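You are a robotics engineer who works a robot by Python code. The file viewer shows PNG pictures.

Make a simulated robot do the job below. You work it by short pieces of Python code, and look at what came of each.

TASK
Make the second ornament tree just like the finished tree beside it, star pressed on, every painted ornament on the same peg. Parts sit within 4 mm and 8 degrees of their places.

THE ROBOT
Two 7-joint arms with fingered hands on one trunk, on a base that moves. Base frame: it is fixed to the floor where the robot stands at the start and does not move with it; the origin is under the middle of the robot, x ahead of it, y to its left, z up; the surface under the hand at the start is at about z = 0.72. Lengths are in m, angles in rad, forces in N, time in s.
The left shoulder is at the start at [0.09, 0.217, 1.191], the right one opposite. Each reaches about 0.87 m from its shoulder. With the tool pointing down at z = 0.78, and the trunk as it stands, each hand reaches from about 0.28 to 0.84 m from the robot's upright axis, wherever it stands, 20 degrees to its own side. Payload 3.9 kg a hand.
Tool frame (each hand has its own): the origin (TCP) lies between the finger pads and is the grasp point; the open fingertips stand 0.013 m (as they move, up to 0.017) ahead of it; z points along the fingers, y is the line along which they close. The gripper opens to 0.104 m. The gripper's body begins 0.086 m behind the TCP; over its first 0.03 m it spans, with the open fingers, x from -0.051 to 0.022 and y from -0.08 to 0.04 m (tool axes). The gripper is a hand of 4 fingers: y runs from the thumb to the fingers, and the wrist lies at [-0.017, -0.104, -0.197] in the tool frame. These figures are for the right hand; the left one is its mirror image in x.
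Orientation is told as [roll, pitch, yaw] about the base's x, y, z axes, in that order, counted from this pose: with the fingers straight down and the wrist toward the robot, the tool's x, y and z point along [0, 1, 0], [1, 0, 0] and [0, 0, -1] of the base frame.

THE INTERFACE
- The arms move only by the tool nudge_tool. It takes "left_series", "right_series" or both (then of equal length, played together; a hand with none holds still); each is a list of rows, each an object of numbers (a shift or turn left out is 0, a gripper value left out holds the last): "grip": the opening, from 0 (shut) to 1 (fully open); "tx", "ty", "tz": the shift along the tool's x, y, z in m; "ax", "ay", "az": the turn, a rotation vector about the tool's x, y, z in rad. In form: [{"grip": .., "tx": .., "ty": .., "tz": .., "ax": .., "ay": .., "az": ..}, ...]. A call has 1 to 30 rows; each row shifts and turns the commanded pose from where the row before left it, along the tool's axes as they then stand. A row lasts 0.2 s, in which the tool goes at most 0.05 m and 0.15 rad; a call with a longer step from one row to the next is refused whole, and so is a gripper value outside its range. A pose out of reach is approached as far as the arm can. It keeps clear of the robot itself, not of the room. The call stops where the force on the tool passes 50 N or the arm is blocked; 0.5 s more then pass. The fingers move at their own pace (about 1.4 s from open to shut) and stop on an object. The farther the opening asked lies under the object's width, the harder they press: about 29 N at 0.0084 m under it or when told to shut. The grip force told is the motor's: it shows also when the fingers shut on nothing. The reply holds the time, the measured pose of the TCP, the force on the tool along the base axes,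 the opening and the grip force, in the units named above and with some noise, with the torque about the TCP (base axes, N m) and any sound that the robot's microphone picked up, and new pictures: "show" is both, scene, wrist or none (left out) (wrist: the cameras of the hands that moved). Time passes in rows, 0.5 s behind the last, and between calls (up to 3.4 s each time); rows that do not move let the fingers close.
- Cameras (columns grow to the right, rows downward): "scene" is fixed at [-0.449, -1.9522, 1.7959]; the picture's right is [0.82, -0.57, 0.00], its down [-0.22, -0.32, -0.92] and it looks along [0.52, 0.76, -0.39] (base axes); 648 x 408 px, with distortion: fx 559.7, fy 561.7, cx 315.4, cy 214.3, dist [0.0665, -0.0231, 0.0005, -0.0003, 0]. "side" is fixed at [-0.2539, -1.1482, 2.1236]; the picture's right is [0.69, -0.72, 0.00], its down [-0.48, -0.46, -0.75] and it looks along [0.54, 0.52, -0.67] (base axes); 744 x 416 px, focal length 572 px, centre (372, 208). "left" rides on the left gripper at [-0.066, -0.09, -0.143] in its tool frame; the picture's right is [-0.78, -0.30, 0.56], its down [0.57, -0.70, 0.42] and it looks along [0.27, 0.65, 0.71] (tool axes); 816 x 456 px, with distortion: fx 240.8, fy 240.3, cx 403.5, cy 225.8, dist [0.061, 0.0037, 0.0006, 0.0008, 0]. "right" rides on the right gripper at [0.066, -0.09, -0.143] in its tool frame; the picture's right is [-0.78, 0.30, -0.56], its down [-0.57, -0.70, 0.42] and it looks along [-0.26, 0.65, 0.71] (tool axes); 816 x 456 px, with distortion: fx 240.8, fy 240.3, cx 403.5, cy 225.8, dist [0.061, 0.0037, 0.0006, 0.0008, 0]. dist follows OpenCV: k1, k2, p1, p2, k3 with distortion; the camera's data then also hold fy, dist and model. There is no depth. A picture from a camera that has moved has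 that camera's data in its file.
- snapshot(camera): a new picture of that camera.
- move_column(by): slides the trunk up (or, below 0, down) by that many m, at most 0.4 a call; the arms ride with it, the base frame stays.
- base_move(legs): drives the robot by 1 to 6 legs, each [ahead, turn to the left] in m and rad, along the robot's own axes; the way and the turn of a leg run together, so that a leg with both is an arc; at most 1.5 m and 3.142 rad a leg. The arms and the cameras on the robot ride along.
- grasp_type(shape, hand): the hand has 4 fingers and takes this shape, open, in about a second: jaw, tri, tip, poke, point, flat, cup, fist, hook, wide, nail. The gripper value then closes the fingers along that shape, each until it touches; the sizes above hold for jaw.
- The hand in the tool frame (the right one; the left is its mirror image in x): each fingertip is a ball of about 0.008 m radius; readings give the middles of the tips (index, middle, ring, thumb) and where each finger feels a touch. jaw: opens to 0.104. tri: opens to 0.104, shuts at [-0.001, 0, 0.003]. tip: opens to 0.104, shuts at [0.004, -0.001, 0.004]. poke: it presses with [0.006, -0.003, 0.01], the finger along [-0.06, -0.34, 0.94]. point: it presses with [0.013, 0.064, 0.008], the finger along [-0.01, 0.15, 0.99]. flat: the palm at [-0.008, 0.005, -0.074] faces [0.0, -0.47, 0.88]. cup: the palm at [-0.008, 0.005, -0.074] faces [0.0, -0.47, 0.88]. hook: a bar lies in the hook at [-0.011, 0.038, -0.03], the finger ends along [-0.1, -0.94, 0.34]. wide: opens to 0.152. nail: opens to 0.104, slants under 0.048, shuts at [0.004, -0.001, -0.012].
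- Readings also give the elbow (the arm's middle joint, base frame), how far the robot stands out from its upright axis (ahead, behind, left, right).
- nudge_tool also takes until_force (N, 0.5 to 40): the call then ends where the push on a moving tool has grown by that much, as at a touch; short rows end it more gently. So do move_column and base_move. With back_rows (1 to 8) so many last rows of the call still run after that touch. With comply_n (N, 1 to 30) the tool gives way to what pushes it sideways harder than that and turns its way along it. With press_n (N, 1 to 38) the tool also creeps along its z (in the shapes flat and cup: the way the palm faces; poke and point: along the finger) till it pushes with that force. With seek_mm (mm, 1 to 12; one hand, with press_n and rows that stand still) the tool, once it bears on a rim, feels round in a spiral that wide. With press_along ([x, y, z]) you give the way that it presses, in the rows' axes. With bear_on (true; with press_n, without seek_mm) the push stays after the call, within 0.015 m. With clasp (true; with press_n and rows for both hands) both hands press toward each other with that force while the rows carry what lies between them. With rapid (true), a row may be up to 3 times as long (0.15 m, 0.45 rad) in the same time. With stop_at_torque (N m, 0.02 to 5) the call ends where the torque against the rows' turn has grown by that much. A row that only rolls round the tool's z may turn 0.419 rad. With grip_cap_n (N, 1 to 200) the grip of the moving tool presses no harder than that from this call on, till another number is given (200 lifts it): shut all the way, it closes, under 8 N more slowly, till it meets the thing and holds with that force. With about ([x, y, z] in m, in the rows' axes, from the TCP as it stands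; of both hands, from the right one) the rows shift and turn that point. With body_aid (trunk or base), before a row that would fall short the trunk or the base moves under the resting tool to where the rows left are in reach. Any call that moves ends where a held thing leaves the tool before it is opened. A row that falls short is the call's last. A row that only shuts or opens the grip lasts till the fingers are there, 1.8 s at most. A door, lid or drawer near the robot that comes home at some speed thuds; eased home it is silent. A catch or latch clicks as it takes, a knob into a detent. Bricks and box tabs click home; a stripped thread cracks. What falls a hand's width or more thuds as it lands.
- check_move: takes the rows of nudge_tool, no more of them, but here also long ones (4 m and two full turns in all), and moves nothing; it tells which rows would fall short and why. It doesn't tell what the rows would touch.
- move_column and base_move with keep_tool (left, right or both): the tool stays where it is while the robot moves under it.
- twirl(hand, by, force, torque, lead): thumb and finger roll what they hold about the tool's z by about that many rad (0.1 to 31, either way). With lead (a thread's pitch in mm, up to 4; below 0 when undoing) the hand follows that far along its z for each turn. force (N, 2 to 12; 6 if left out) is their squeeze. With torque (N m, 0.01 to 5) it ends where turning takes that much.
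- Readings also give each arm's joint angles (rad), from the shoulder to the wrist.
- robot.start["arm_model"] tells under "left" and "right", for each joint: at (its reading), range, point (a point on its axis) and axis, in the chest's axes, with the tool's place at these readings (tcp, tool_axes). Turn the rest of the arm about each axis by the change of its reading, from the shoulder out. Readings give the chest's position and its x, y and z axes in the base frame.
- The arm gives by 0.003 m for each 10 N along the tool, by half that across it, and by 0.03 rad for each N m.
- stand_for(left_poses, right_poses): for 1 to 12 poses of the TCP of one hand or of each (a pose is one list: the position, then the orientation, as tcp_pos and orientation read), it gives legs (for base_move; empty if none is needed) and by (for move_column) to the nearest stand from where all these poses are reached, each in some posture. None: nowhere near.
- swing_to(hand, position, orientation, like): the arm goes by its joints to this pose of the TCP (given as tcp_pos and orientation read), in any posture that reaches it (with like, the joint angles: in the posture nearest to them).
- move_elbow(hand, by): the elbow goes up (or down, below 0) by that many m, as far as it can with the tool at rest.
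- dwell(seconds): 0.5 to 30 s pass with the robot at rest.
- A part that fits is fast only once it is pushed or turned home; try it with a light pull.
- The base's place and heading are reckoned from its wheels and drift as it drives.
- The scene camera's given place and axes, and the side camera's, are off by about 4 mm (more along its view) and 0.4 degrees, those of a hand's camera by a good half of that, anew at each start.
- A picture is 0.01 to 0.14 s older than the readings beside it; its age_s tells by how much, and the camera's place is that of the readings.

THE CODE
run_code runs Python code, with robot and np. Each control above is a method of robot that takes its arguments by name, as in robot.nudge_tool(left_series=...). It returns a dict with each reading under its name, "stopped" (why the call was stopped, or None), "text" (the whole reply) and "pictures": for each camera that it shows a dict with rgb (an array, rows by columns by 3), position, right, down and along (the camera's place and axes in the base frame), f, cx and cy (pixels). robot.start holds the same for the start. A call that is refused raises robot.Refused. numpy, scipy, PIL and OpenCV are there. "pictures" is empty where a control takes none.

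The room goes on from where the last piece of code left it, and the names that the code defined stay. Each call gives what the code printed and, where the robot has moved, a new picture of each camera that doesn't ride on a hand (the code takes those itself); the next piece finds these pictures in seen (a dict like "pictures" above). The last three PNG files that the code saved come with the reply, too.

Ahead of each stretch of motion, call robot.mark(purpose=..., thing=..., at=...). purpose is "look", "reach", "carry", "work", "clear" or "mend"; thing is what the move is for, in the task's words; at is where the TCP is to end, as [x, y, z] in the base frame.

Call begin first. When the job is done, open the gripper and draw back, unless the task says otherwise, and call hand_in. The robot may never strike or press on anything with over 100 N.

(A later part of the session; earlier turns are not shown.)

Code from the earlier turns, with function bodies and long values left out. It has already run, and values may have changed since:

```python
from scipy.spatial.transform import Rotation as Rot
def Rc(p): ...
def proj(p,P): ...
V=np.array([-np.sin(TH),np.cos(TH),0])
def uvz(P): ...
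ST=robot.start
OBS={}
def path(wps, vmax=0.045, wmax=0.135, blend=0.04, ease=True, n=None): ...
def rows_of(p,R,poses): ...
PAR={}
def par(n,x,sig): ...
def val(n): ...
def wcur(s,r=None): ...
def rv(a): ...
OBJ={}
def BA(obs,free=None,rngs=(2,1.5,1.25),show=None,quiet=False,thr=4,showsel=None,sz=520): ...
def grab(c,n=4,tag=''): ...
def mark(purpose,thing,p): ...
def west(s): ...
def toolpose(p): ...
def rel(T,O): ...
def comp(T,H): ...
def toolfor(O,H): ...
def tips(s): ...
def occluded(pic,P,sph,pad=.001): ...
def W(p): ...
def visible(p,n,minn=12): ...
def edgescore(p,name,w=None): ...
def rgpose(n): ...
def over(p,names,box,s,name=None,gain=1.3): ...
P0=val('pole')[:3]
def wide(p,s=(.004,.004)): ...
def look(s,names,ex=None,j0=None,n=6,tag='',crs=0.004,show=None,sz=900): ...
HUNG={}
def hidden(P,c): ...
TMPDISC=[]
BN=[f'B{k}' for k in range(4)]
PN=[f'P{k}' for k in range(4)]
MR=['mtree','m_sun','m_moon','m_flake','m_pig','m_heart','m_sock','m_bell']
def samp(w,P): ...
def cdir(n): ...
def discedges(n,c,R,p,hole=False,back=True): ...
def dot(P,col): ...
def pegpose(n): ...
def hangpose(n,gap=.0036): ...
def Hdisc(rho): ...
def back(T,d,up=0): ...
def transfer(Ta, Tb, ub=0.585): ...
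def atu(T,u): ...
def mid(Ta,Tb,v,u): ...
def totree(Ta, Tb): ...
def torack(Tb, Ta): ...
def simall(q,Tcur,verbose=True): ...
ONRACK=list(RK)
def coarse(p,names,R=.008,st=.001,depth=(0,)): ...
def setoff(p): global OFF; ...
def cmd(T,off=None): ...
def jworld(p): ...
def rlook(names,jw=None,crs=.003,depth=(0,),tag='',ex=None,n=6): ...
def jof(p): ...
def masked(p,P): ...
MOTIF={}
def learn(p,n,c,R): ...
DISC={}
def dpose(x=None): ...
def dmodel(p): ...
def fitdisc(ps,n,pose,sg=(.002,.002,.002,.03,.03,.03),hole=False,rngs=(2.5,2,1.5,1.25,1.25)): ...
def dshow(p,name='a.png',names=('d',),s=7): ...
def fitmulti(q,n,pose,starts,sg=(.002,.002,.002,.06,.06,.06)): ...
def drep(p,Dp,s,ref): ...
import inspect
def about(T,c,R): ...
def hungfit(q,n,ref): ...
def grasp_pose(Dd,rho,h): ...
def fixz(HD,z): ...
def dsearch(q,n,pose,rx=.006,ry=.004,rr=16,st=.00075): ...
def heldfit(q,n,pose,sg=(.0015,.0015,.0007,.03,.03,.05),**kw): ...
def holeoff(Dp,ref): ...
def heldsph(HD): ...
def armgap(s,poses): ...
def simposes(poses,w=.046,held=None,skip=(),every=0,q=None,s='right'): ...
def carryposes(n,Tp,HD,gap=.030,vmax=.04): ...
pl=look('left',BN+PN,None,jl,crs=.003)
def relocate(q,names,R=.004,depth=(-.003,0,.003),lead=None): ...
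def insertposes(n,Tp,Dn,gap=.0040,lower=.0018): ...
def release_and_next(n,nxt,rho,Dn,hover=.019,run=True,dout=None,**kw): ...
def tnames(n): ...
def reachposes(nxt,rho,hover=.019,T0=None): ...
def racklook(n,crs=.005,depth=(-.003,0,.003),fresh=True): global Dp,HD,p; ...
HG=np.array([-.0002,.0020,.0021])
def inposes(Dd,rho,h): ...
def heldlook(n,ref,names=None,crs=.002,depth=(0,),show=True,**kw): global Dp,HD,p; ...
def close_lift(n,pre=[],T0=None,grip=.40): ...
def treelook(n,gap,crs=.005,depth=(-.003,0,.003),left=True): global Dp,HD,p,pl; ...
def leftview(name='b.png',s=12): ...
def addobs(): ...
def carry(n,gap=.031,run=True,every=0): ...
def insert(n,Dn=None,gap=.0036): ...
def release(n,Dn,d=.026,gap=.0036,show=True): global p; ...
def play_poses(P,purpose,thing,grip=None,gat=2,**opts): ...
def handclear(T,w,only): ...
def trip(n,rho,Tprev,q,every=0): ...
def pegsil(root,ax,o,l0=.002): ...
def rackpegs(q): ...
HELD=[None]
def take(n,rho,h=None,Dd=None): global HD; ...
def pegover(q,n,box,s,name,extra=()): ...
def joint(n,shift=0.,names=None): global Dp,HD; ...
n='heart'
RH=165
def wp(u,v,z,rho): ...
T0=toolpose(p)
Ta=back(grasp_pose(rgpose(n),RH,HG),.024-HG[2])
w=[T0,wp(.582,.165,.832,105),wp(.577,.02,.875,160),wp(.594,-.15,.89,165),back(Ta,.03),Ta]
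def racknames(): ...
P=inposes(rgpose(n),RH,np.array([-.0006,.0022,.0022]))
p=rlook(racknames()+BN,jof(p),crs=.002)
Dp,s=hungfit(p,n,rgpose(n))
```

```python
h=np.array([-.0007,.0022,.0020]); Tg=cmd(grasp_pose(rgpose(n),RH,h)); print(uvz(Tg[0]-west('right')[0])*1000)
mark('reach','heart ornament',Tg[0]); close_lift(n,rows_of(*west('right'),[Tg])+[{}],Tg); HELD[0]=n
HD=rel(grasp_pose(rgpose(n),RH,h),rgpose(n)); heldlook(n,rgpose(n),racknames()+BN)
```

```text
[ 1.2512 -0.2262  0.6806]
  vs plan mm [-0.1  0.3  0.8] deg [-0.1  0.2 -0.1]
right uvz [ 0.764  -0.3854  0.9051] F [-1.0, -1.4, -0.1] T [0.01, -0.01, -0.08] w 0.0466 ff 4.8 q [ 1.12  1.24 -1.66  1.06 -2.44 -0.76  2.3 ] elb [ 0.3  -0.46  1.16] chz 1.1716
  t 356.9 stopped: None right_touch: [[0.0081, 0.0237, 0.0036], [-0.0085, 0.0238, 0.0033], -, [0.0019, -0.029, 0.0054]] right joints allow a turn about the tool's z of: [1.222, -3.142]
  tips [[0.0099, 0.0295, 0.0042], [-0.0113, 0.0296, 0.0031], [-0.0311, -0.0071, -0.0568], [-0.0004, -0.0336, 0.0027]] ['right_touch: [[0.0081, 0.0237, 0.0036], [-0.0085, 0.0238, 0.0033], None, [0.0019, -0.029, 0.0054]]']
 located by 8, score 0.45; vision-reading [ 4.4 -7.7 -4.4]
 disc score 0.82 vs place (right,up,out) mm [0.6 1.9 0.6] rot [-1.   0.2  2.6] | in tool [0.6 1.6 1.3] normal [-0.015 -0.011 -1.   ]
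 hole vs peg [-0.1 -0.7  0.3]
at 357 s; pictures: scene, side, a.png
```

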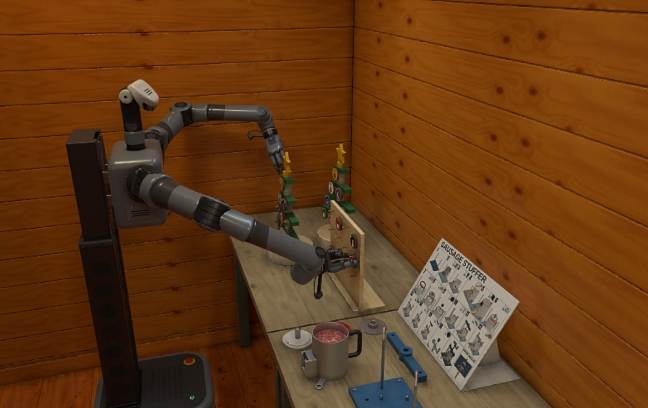

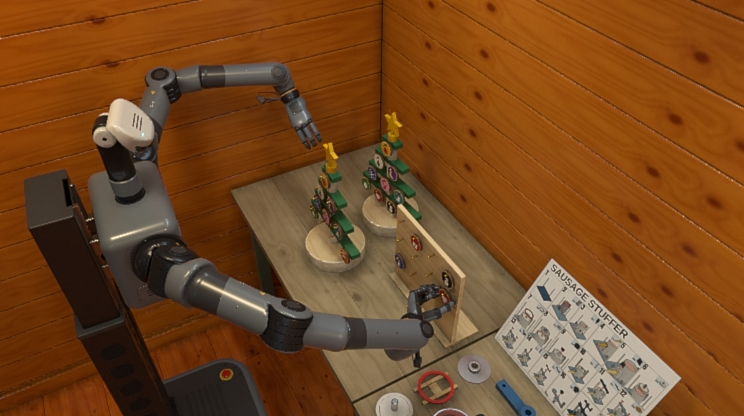

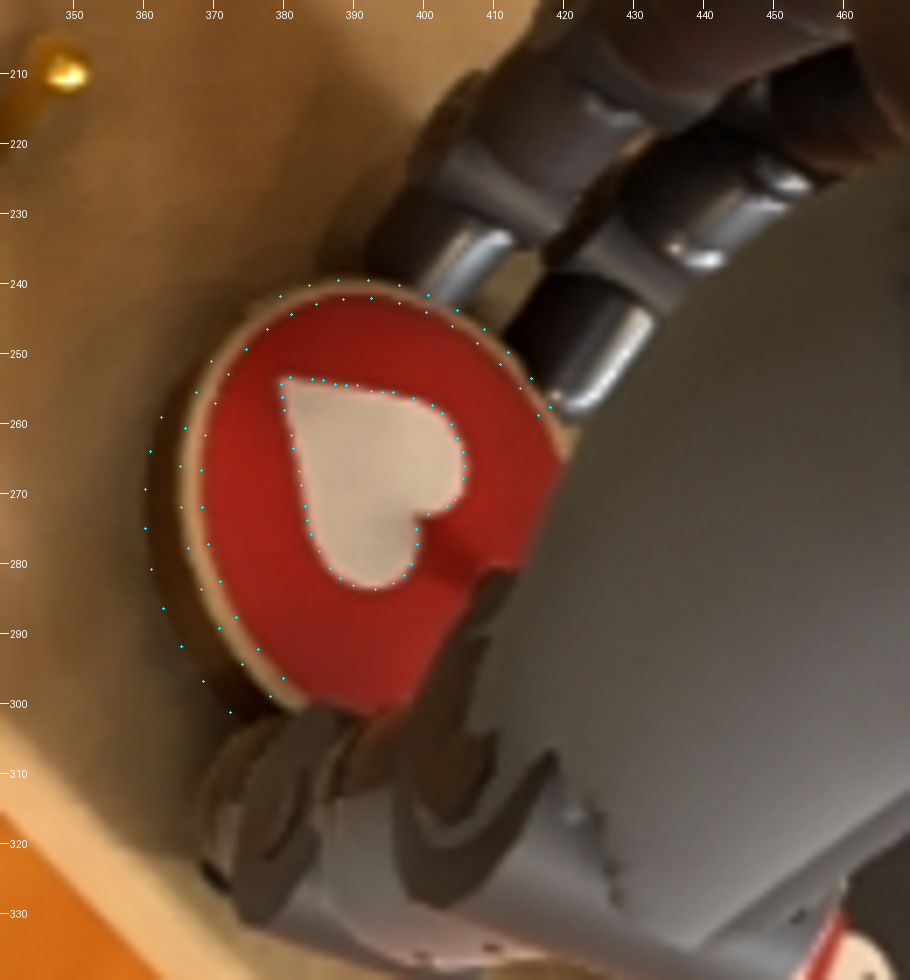

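```python
print(OBS['rack'])
carry('heart',gap=.034,run=False,every=1)
Tp=toolpose(p); Th=toolfor(hangpose(n),HD)
print([[handclear(back(Th,d),.056,(k,))[0] for k in ('base2','table','h_bell','h_pig','h_flake','stack','pole')] for d in (0,.01,.02,.03)])
```

```text
('b', array([ 0.7885, -0.2725,  0.869 ]), array([0.0075, 0.1605, 0.149 ]), 0)
    0 [ 0.701 -0.354  0.9  ] [ 1.03  1.42 -1.62  1.4  -2.3  -0.68  2.06] [ 0.26 -0.48  1.18] (0.125, 'lowstuff') (0.046, 'rackorn', 7) (0.047, 'rackorn')
    1 [ 0.684 -0.319  0.894] [ 0.98  1.43 -1.58  1.51 -2.21 -0.63  1.92] [ 0.25 -0.49  1.17] (0.129, 'lowstuff') (0.062, 'rackorn', 7) (0.064, 'rackorn')
    2 [ 0.668 -0.284  0.888] [ 0.92  1.42 -1.53  1.6  -2.1  -0.58  1.77] [ 0.25 -0.49  1.16] (0.142, 'lowstuff') (0.078, 'rackorn', 7) (0.08, 'rackorn')
    3 [ 0.651 -0.249  0.882] [ 0.85  1.4  -1.49  1.68 -1.99 -0.55  1.59] [ 0.24 -0.49  1.15] (0.15, 'lowstuff') (0.095, 'rackorn', 7) (0.097, 'rackorn')
    4 [ 0.635 -0.214  0.876] [ 0.78  1.36 -1.44  1.75 -1.86 -0.53  1.4 ] [ 0.24 -0.49  1.14] (0.15, 'lowstuff') (0.08, 't4', 2) (0.109, 't4')
    5 [ 0.619 -0.179  0.87 ] [ 0.7   1.3  -1.4   1.8  -1.74 -0.52  1.2 ] [ 0.24 -0.48  1.11] (0.143, 'table') (0.053, 't4', 5) (0.074, 't4')
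    6 [ 0.602 -0.144  0.864] [ 0.63  1.23 -1.37  1.84 -1.61 -0.53  0.99] [ 0.24 -0.48  1.09] (0.126, 'table') (0.026, 't4', 7) (0.04, 't4')
    7 [ 0.591 -0.108  0.858] [ 0.58  1.13 -1.36  1.85 -1.5  -0.54  0.8 ] [ 0.24 -0.46  1.06] (0.112, 'table') (0.015, 't4', 7) (0.019, 't4')
    8 [ 0.587 -0.069  0.852] [ 0.56  1.01 -1.36  1.83 -1.4  -0.56  0.63] [ 0.25 -0.44  1.03] (0.099, 'table') (0.019, 't4', 7) (0.021, 't4')
    9 [ 0.585 -0.031  0.845] [ 0.55  0.89 -1.37  1.79 -1.32 -0.59  0.5 ] [ 0.26 -0.42  1.01] (0.09, 'table') (0.022, 't4', 7) (0.024, 't4')
    10 [0.583 0.008 0.839] [ 0.55  0.76 -1.38  1.73 -1.26 -0.62  0.39] [ 0.27 -0.39  0.99] (0.082, 'table') (0.026, 't4', 44) (0.027, 't4')
    11 [0.58  0.046 0.832] [ 0.56  0.63 -1.4   1.66 -1.23 -0.65  0.32] [ 0.28 -0.36  0.97] (0.075, 'table') (0.028, 't4', 44) (0.03, 't4')
    12 [0.581 0.084 0.826] [ 0.57  0.51 -1.41  1.57 -1.2  -0.67  0.28] [ 0.29 -0.33  0.95] (0.069, 'table') (0.028, 't4', 44) (0.03, 't4')
    13 [0.59  0.108 0.822] [ 0.6   0.42 -1.41  1.48 -1.2  -0.67  0.29] [ 0.29 -0.3   0.95] (0.06, 'table') (0.02, 't4', 44) (0.022, 't4')
    14 [0.596 0.117 0.82 ] [ 0.61  0.39 -1.41  1.43 -1.2  -0.66  0.3 ] [ 0.3  -0.29  0.95] (0.056, 'table') (0.015, 't4', 44) (0.016, 't4')
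 n 15 arm (0.056, 'table', 11, 14) hand (0.015, 't4', 7, 7) held (0.016, 't4', 0, 14) table 0.039 jm (0.56, 5, 0) err 0.0 dq 0.34 q [ 0.61  0.39 -1.41  1.43 -1.2  -0.66  0.3 ] elb [ 0.3  -0.29  0.95]
 other arm 0.225
[[0.016, 0.033, 0.007, 0.031, 0.036, 0.002, 0.011], [0.017, 0.033, 0.009, 0.032, 0.037, 0.012, 0.021], [0.018, 0.033, 0.015, 0.035, 0.04, 0.022, 0.031], [0.02, 0.033, 0.024, 0.04, 0.044, 0.032, 0.041]]
at 357 s; pictures: none, as the robot has not moved
```

```python
US=.576
def treelook(n,gap,crs=.005,depth=(-.003,0,.003),left=True):
    global p,pl,Dp,HD
    TMPDISC[:]=[hangpose(n,gap)]
    heldlook(n,hangpose(n),BN+PN+racknames(),crs=.008,depth=(-.006,-.003,0,.003,.006),show=False,rx=.003,ry=.002,rr=6)
    print(' ',{k:round(float(edgescore(p,k)),2) for k in BN+PN if visible(p,k)})
    TMPDISC[:]=[Dp]; pl=look('left',BN+PN,None,val(pl['id']).copy(),crs=0)
    over(p,BN+PN+['d']+racknames(),(0,0,816,456),2,'a.png'); leftview()
carry('heart',gap=.034); HELD[0]=None
```

```text
n 15 arm (0.056, 'table', 11, 14) hand (0.015, 't4', 44, 14) held (0.016, 't4', 0, 14) table 0.039 jm (0.56, 5, 0) err 0.0 dq 0.34 q [ 0.61  0.39 -1.41  1.43 -1.2  -0.66  0.3 ] elb [ 0.3  -0.29  0.95]
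 other arm 0.225
  vs plan mm [ 0.   0.4 -0.4] deg [-0.2 -0.1  0.3]
right uvz [0.596  0.1178 0.8197] F [0.5, 0.5, -0.5] T [0.03, 0.04, -0.01] w 0.0451 ff 4.9 q [ 0.64  0.4  -1.44  1.43 -1.19 -0.68  0.32] elb [ 0.31 -0.3   0.95] chz 1.1712
  t 361.4 stopped: None right_touch: [[0.008, 0.0236, 0.0041], [-0.009, 0.0232, 0.0045], -, [0.0007, -0.0261, 0.0031]] right joints allow a turn about the tool's z of: [1.571, -2.269]
  tips [[0.0099, 0.0295, 0.0042], [-0.011, 0.0292, 0.0038], [-0.0302, -0.0054, -0.0631], [-0.0011, -0.0323, 0.0033]] ['right_touch: [[0.008, 0.0236, 0.0041], [-0.009, 0.0232, 0.0045], None, [0.0007, -0.0261, 0.0031]]']
 located by 1, score 0.71; vision-reading [-0.9 -7.7 -6.1]
 disc score 0.74 vs place (right,up,out) mm [ 0.2 -0.2 35.9] rot [-0.2 -0.6  0.2] | in tool [0.8 1.3 1. ] normal [-0.023  0.005 -1.   ]
 hole vs peg [ 0.1 -2.7 35.8]
  {'B0': 0.71}
 located by ['B0', 'B1', 'B2', 'B3', 'P0', 'P1', 'P2'] j [ 3.   1.7 -4.9 -3.1  7.1  6.3] score 0.49
at 361 s; pictures: scene, side, a.png, b.png
```

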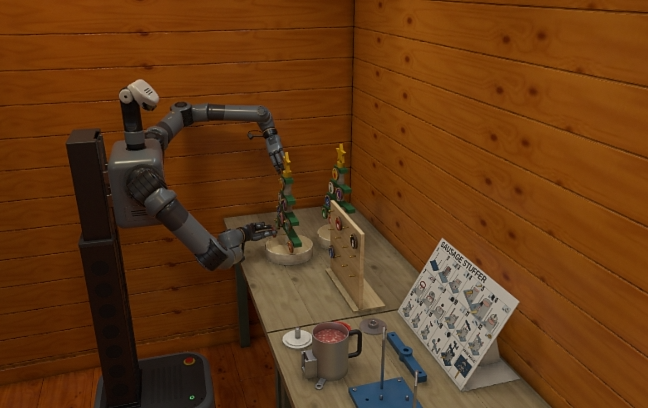

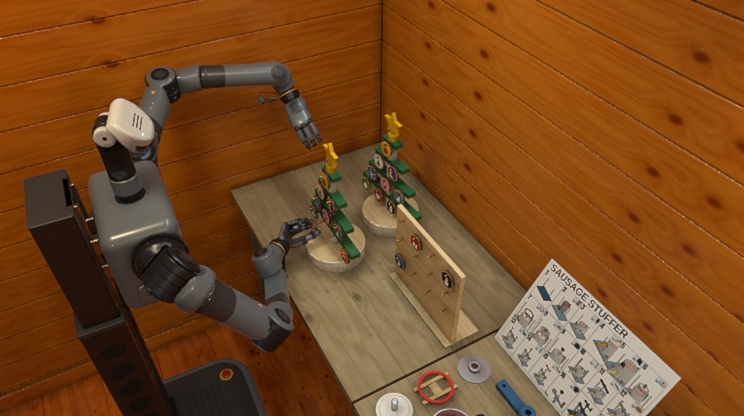

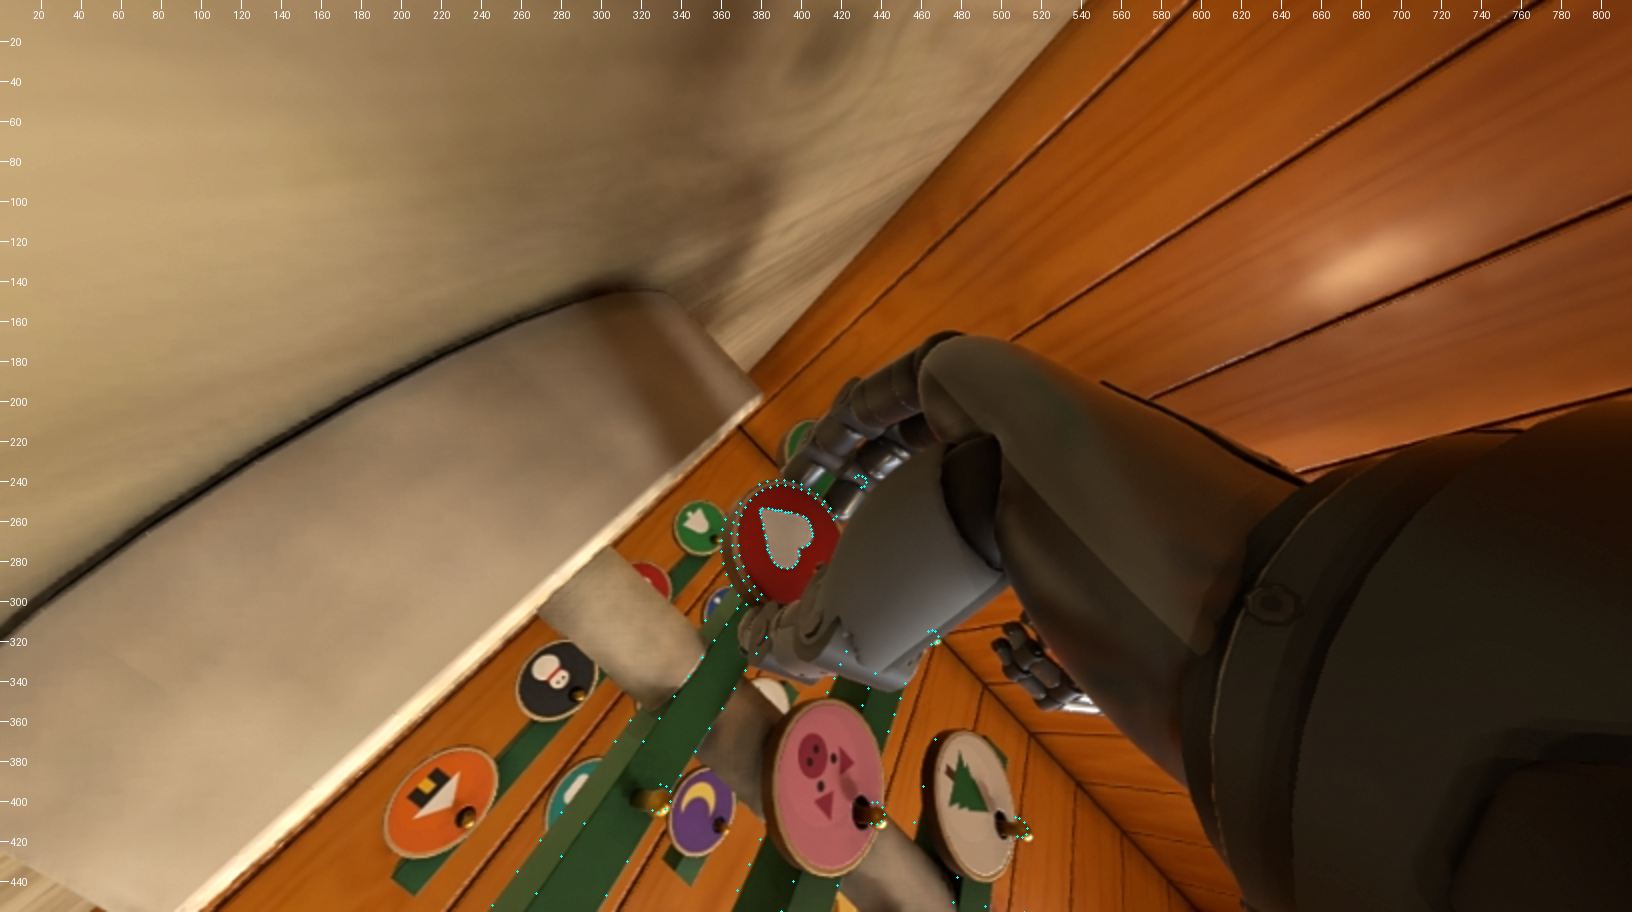

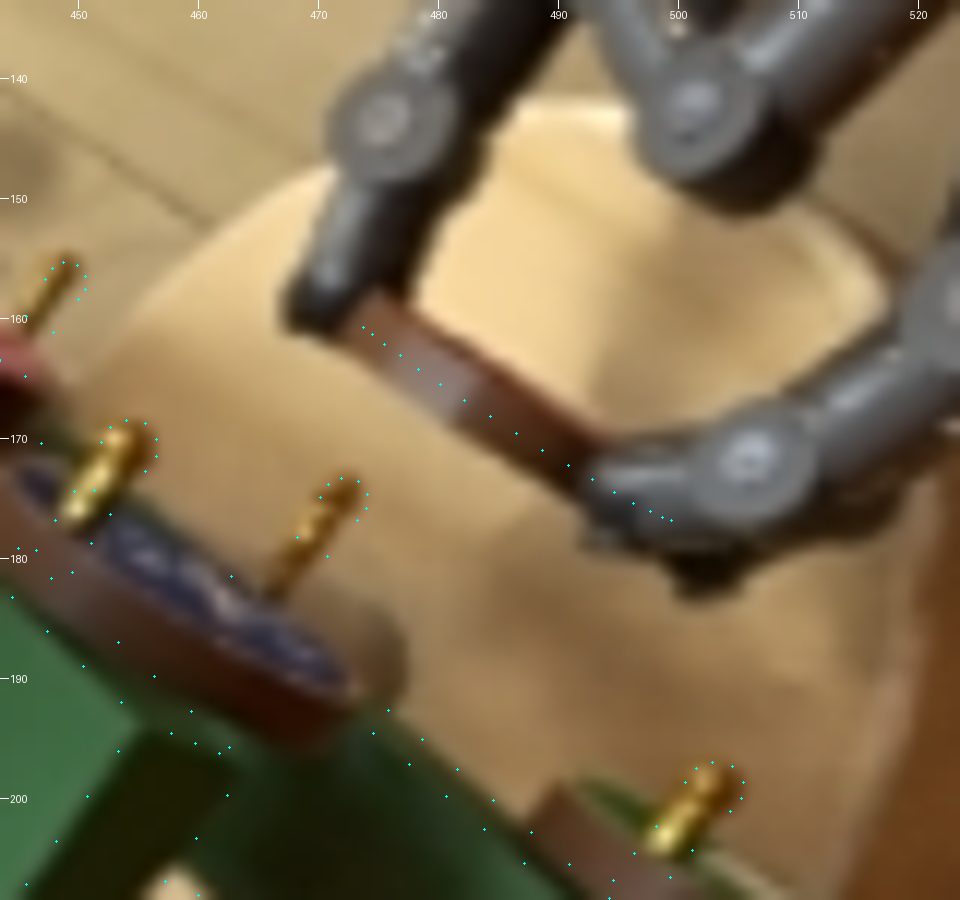

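```python
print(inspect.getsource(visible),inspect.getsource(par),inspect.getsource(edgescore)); print(MR)
def hpose(k):
    c,R=hangpose(k); x=val('h'+k); piv=c+R[:,1]*.0185; Rr=rv(R[:,2]*x[1])@rv(R[:,1]*x[2])@rv(R[:,0]*x[3]); return piv+Rr@(c-piv)+R[:,2]*x[0],Rr@R
def mkh(k):
    def f(q):
        c,R=hpose(k); E=discedges(k,c,R,q,hole=False)
        if k in MOTIF and (q['position']-c)@R[:,2]>.3*np.linalg.norm(q['position']-c):
            M=MOTIF[k]; E=np.vstack([E,np.c_[M[:,:3]@R.T+c,M[:,3:6]@R.T,M[:,6:]]])
        sv=HUNG.pop(k,None); E[:,6]*=~masked(q,E[:,:3])&~hidden(E[:,:3],q['position'])
        if sv is not None: HUNG[k]=sv
        return E
    par('h'+k,np.zeros(4),(.0015,.03,.02,.01)); OBJ['H'+k]=(['h'+k],f)
for k in HUNG: mkh(k)
def nvis(q,k):
    w=W(q); E=OBJ[k][1](w); E=E[(E[:,6]>0)&(((E[:,:3]-w['position'])@w['along'])>.04)]
    if not len(E): return 0
    E=E[~occluded(w,E[:,:3],w.get('occ'))]; uv=proj(w,E[:,:3]); Q=(E[:,:3]-w['position'])@Rc(w).T
    return int(((uv[:,0]>6)&(uv[:,0]<809)&(uv[:,1]>6)&(uv[:,1]<449)&(np.hypot(Q[:,0],Q[:,1])<2.1*Q[:,2])).sum())
ALL=lambda:BN+PN+['H'+k for k in HUNG]+list(MR)
print({k:nvis(p,k) for k in ALL()}); print({k:nvis(pl,k) for k in ALL()})
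over(p,[k for k in ALL() if nvis(p,k)>3],(170,230,540,456),4,'a.png')
```

```text
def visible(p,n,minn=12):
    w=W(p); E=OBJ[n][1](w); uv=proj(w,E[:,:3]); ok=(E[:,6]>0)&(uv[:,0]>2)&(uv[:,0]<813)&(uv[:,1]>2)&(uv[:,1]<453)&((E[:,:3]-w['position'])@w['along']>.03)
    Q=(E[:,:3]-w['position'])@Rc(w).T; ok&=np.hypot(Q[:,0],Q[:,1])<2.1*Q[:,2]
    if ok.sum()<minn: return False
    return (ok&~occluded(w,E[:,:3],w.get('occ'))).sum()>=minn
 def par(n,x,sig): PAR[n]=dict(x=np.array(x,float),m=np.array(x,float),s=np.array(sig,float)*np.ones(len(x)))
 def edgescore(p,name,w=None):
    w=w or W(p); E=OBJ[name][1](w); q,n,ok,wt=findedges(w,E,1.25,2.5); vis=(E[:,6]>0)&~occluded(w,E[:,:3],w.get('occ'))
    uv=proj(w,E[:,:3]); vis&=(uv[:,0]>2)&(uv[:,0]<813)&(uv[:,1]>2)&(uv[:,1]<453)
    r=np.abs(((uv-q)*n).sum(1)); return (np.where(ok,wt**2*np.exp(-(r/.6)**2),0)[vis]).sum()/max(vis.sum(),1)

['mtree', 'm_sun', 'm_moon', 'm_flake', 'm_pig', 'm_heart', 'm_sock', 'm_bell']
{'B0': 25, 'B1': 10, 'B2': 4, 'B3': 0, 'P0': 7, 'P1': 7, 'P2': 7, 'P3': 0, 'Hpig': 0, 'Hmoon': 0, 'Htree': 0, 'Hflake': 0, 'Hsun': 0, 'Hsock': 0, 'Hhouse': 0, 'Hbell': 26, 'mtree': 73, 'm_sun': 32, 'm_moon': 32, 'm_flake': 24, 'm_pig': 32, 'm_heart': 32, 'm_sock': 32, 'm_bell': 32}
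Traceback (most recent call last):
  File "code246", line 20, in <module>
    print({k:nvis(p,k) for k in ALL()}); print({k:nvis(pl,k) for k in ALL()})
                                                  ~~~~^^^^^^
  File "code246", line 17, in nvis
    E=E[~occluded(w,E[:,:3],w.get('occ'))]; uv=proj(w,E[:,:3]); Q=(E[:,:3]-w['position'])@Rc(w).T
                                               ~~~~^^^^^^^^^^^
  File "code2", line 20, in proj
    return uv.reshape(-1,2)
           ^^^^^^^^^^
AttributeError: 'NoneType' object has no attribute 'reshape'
at 361 s; pictures: none, as the robot has not moved
```

```python
def mkh(k):
    def f(q):
        c,R=hpose(k); E=discedges(k,c,R,q,hole=False)
        if k in MOTIF and (q['position']-c)@R[:,2]>.3*np.linalg.norm(q['position']-c):
            M=MOTIF[k]; E=np.vstack([E,np.c_[M[:,:3]@R.T+c,M[:,3:6]@R.T,M[:,6:]]])
        sv=HUNG.pop(k,None); E[:,6]*=~hidden(E[:,:3],q['position'])
        if sv is not None: HUNG[k]=sv
        return E
    if 'h'+k not in PAR: par('h'+k,np.zeros(4),(.0015,.03,.02,.01))
    OBJ['H'+k]=(['h'+k],f)
for k in HUNG: mkh(k)
def inbase(P,c):
    d=c-P; a=P[:,:2]-P0[:2]; b=d[:,:2]; A=(b*b).sum(1); B=(a*b).sum(1); C=(a*a).sum(1)-.102**2; q=B*B-A*C; s=np.sqrt(np.maximum(q,0)); t1=np.clip((-B-s)/A,0,1); t2=np.clip((-B+s)/A,0,1)
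    return (q>0)&(np.minimum(P[:,2]+d[:,2]*t1,P[:,2]+d[:,2]*t2)<.769)
def mkm(k):
    def f(q):
        E=OBJ[k][1](q).copy(); E[:,6]*=~hidden(E[:,:3],q['position'])&~inbase(E[:,:3],q['position']); return E
    OBJ['x'+k]=(OBJ[k][0],f)
print([k for k in OBJ if k.startswith('m')])
MX=[k for k in OBJ if k.startswith('m_')]
for k in MX: mkm(k)
def nvis(q,k):
    w=W(q); E=OBJ[k][1](w); E=E[(E[:,6]>0)&(((E[:,:3]-w['position'])@w['along'])>.04)]
    if not len(E): return 0
    E=E[~occluded(w,E[:,:3],w.get('occ'))]
    if not len(E): return 0
    uv=proj(w,E[:,:3]); Q=(E[:,:3]-w['position'])@Rc(w).T
    return int(((uv[:,0]>6)&(uv[:,0]<809)&(uv[:,1]>6)&(uv[:,1]<449)&(np.hypot(Q[:,0],Q[:,1])<2.1*Q[:,2])).sum())
ALL=lambda:BN+PN+['H'+k for k in HUNG]+['x'+k for k in MX]
print({k:nvis(p,k) for k in ALL()}); print({k:nvis(pl,k) for k in ALL()})
over(p,[k for k in ALL() if nvis(p,k)>3],(170,200,540,456),4,'a.png')
```

```text
['mtree', 'm_bell', 'm_heart', 'm_snowman', 'm_house', 'm_flake', 'm_pig', 'm_sock', 'm_tree', 'm_moon', 'm_sun', 'mstar']
{'B0': 25, 'B1': 10, 'B2': 4, 'B3': 0, 'P0': 7, 'P1': 7, 'P2': 7, 'P3': 0, 'Hpig': 159, 'Hmoon': 0, 'Htree': 100, 'Hflake': 0, 'Hsun': 0, 'Hsock': 0, 'Hhouse': 0, 'Hbell': 26, 'xm_bell': 27, 'xm_heart': 11, 'xm_snowman': 27, 'xm_house': 32, 'xm_flake': 8, 'xm_pig': 0, 'xm_sock': 11, 'xm_tree': 11, 'xm_moon': 27, 'xm_sun': 0}
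{'B0': 57, 'B1': 57, 'B2': 57, 'B3': 44, 'P0': 44, 'P1': 37, 'P2': 26, 'P3': 11, 'Hpig': 92, 'Hmoon': 93, 'Htree': 54, 'Hflake': 95, 'Hsun': 95, 'Hsock': 79, 'Hhouse': 66, 'Hbell': 94, 'xm_bell': 17, 'xm_heart': 18, 'xm_snowman': 32, 'xm_house': 6, 'xm_flake': 0, 'xm_pig': 0, 'xm_sock': 0, 'xm_tree': 0, 'xm_moon': 0, 'xm_sun': 0}
at 361 s; pictures: a.png
```

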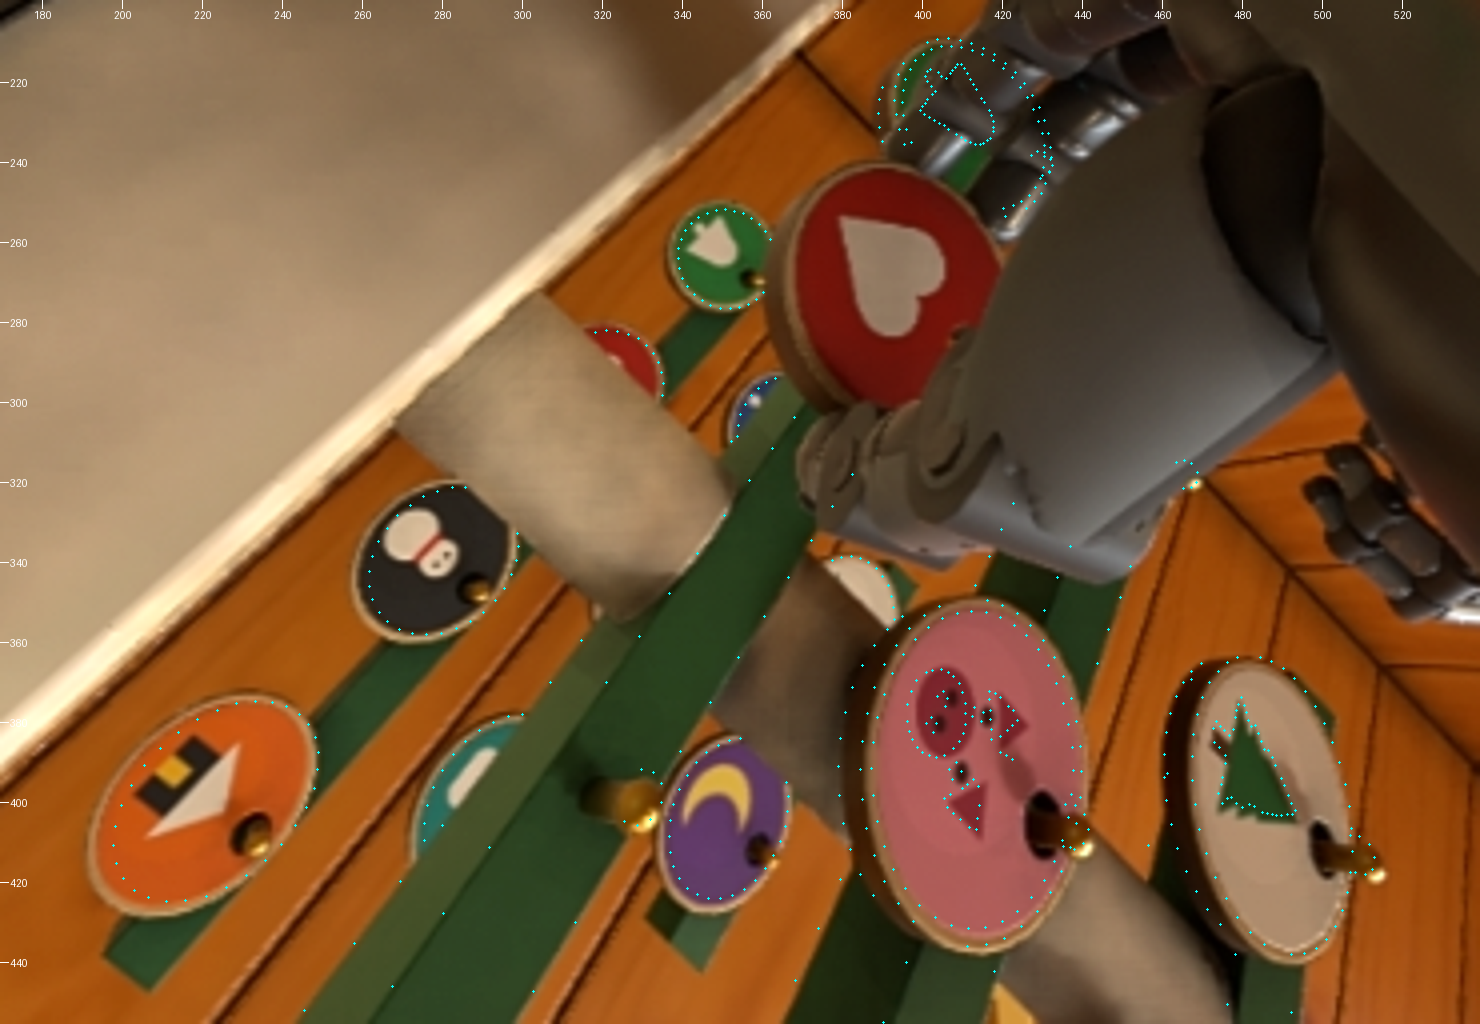

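```python
def fulljoint(n,first=True,show=True):
    global Dp,HD
    HDk=rel(toolpose(p),Dp); wide(p,(.005,.004)); PAR[p['id']]['m'][3:]=0
    names=[k for k in ALL()+racknames() if nvis(p,k)>=5]
    if first:
        near=[k for k in names if k[0] in 'BPH']; print(coarse(p,near,R=.005,st=.001,depth=(-.004,-.002,0,.002,.004)))
    BA([(p,k) for k in names],free=['j'],rngs=(3,2.5,2,1.5),thr=3,quiet=True)
    Dp=comp(toolpose(p),HDk); TMPDISC[:]=[Dp]; print(' right only: hole vs peg',holeoff(Dp,hangpose(n)))
    DISC.update(base=Dp,n=n,hole=False); par('d',np.zeros(6),(.002,.002,.002,.02,.02,.02))
    obs=[(p,k) for k in names]+[(pl,k) for k in BN+PN if nvis(pl,k)>=5]+[(p,'d'),(pl,'d')]
    BA(obs,free=['j','d']+['h'+k for k in HUNG],rngs=(2,1.5,1.25,1.25),thr=3,quiet=True); Dp=dpose(); setoff(p); TMPDISC[:]=[Dp]
    HD=drep(p,Dp,edgescore(p,'d'),hangpose(n)); print(' hole vs peg',holeoff(Dp,hangpose(n)),'left score',round(edgescore(pl,'d'),2),{k:round(float(edgescore(q,k)),2) for q,k in obs if q is p},'vision-reading',(uvz(toolpose(p)[0]-wcur('right',ST)[0])*1000).round(1),(val(p['id'])*1000).round(1))
    print({k:(round(val('h'+k)[0]*1000,1),np.degrees(val('h'+k)[1:]).round(1).tolist()) for k in HUNG if 'H'+k in names})
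    if show: over(p,names+['d'],(170,200,540,456),4,'a.png'); leftview()
fulljoint(n)
```

```text
[ 7.1939 -0.001   0.001   0.002 ]
 right only: hole vs peg [-0.6 -2.  31.6]
 disc score 0.74 vs place (right,up,out) mm [-1.   0.5 32. ] rot [ 0.2 -0.8  0.4] | in tool [1.  0.9 0.4] normal [-0.024  0.01  -1.   ]
 hole vs peg [-1.1 -2.  32.1] left score 0.92 {'B0': 0.49, 'B1': 0.36, 'P0': 0.53, 'P1': 0.57, 'P2': 0.56, 'Hpig': 0.56, 'Htree': 0.22, 'Hbell': 0.64, 'xm_bell': 0.8, 'xm_heart': 0.71, 'xm_snowman': 0.82, 'xm_house': 0.89, 'xm_flake': 0.77, 'xm_sock': 0.8, 'xm_tree': 0.44, 'xm_moon': 0.41, 'd': 0.74} vision-reading [ 3.6 -6.2 -5.2] [-6.3  1.2 -1.5  2.  -1.7  1.6]
{'pig': (np.float64(0.3), [-2.3, -0.0, 0.2]), 'tree': (np.float64(0.5), [0.4, 1.5, 0.2]), 'bell': (np.float64(-3.7), [1.0, 0.6, 0.5])}
at 361 s; pictures: a.png, b.png
```

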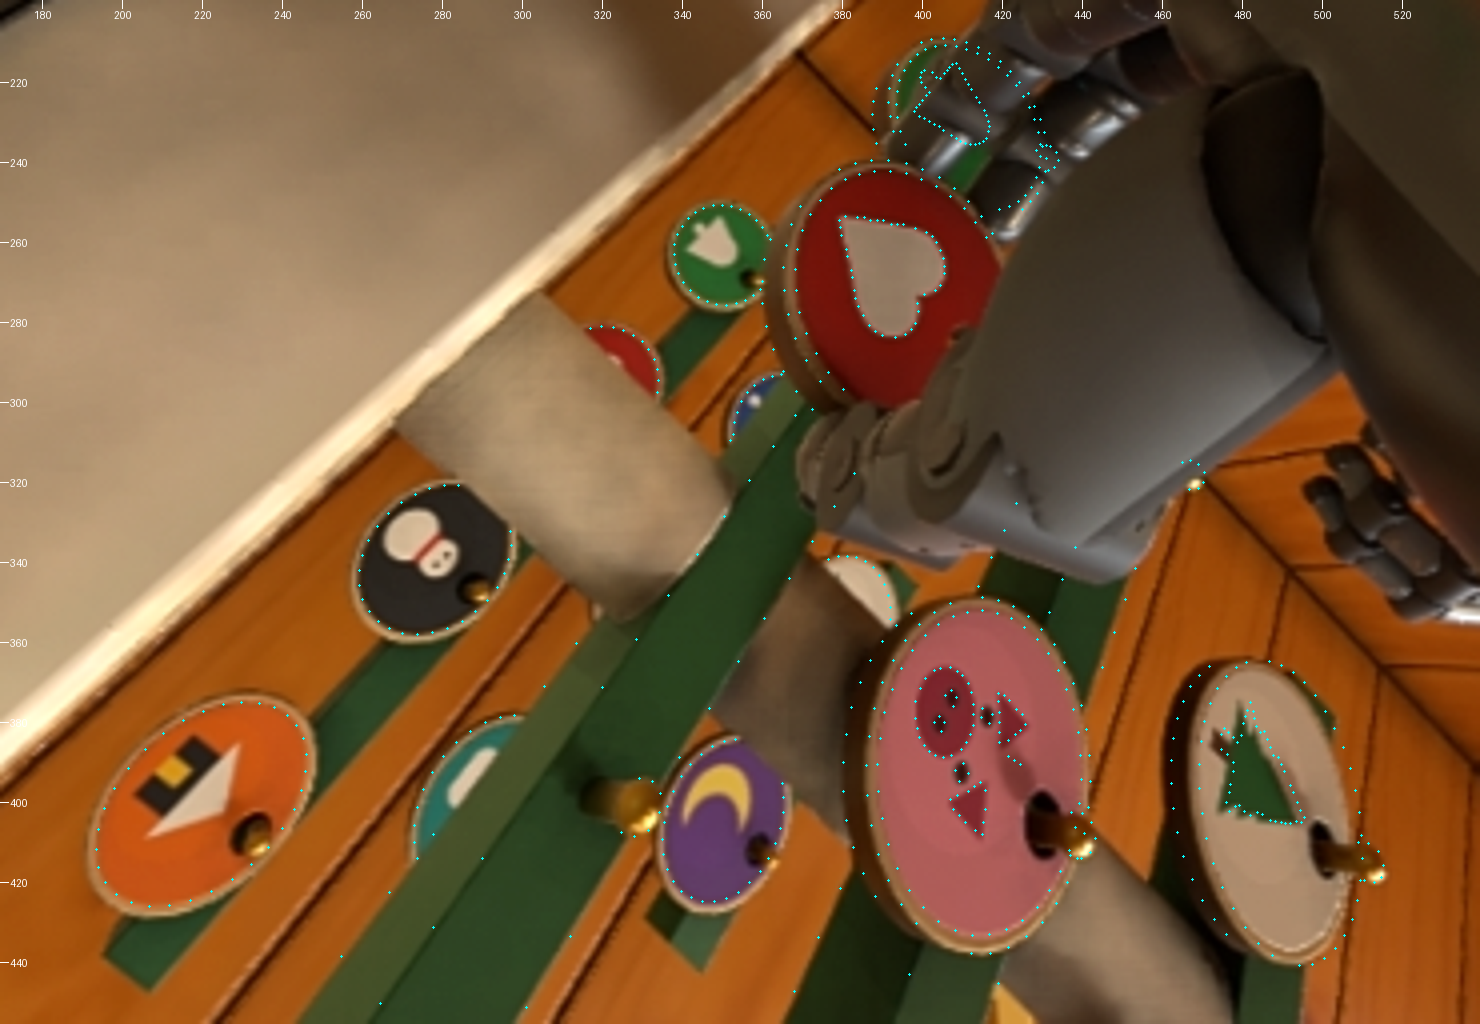

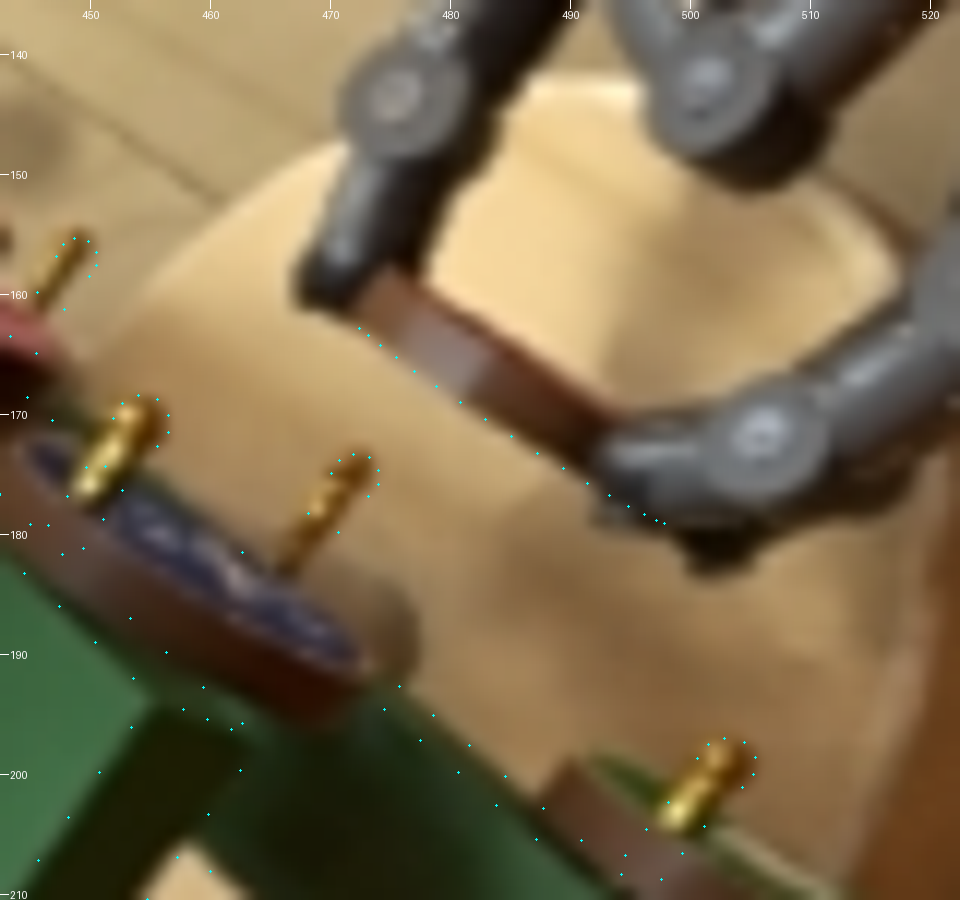

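```python
val('hbell')[:]=0; val('htree')[:]=0
def insert2(n,Dn,gap=.0042):
    global p,pl,Dp,HD
    P=[cmd(T) for T in insertposes(n,toolpose(p),Dn,gap=gap,lower=.0018)]; print([(uvz(T[0]-west('right')[0])*1000).round(1).tolist() for T in P]); simposes(P,skip=('t4',))
    r=play_poses(P,'carry',n+' ornament',until_force=2); tips('right'); return r
def relook(n,crs=True):
    global p,pl,Dp,HD
    jw=jof(p); p=grab('right',6); val(p['id'])[:3]=p['R0']@jw[0]; val(p['id'])[3:]=jw[1]; PAR[p['id']]['m'][:]=val(p['id'])
    Dp=comp(toolpose(p),HD); TMPDISC[:]=[Dp]; pl=look('left',BN+PN,None,val(pl['id']).copy(),crs=0)
    Dp,s=heldfit(p,n,Dp,rx=.003,ry=.002,rr=6); fulljoint(n,first=crs)
r=insert2(n,(Dp[0]-V*.0003,Dp[1])); relook(n)
```

```text
[[4.1, -0.3, 0.7], [8.8, -0.6, 1.5], [11.7, -0.8, 2.0], [16.6, -0.8, 2.0], [21.6, -0.8, 2.0], [26.5, -0.8, 2.0], [30.3, -0.8, 2.0], [31.5, -0.8, 0.9], [31.5, -0.8, 0.2]]
 n 9 arm (0.05, 'table', 11, 7) hand (0.003, 'h_bell', 19, 7) held (9,) table 0.039 jm (0.78, 2, 5) err 0.0 dq 0.02 q [ 0.69  0.37 -1.42  1.34 -1.19 -0.63  0.39] elb [ 0.32 -0.29  0.96]
  vs plan mm [ 0.   0.1 -1.2] deg [-0.2 -0.1  0.2]
right uvz [0.6275 0.1168 0.8189] F [-0.9, 0.5, 0.3] T [-0.01, 0.0, -0.04] w 0.0449 ff 5.1 q [ 0.69  0.38 -1.42  1.34 -1.21 -0.62  0.4 ] elb [ 0.31 -0.29  0.96] chz 1.1712
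  t 363.4 stopped: None right_touch: [[0.0085, 0.0244, 0.0042], [-0.0088, 0.0232, 0.0041], -, [-0.0004, -0.0286, 0.0038]] right joints allow a turn about the tool's z of: [1.396, -2.094]
  tips [[0.0099, 0.0295, 0.0042], [-0.011, 0.0292, 0.0038], [-0.0302, -0.0054, -0.0631], [-0.0011, -0.0323, 0.0033]] ['right_touch: [[0.0085, 0.0244, 0.0042], [-0.0088, 0.0232, 0.0041], None, [-0.0004, -0.0286, 0.0038]]']
 located by ['B0', 'B1', 'B2', 'B3', 'P0', 'P1', 'P2'] j [ 3.4  2.5 -4.7 -4.9  7.5  8.1] score 0.47
[ 7.1707 -0.001   0.002   0.002 ]
 right only: hole vs peg [ 0.2 -1.2  1.3]
 disc score 0.75 vs place (right,up,out) mm [0.4 1.6 1. ] rot [ 0.9 -0.7  0.7] | in tool [1.1 0.8 0.1] normal [-0.011  0.012 -1.   ]
 hole vs peg [ 0.2 -0.9  1.3] left score 0.29 {'B0': 0.33, 'B1': 0.22, 'B2': 0.62, 'P0': 0.76, 'P1': 0.37, 'P2': 0.62, 'Hflake': 0.15, 'Hpig': 0.54, 'Htree': 0.66, 'Hbell': 0.19, 'xm_bell': 0.9, 'xm_snowman': 0.84, 'xm_house': 0.84, 'xm_sock': 0.71, 'xm_moon': 0.51, 'xm_sun': 0.13, 'd': 0.75} vision-reading [ 3.5 -6.5 -3.3] [-7.6  2.8 -0.2  0.8 -2.  -2.1]
{'flake': (np.float64(0.2), [0.2, 0.7, 0.1]), 'pig': (np.float64(0.3), [-2.4, -0.2, 0.2]), 'tree': (np.float64(-2.2), [0.8, 0.2, 0.1]), 'bell': (np.float64(0.2), [-1.4, 0.1, 0.2])}
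at 363 s; pictures: scene, side, a.png, b.png
```

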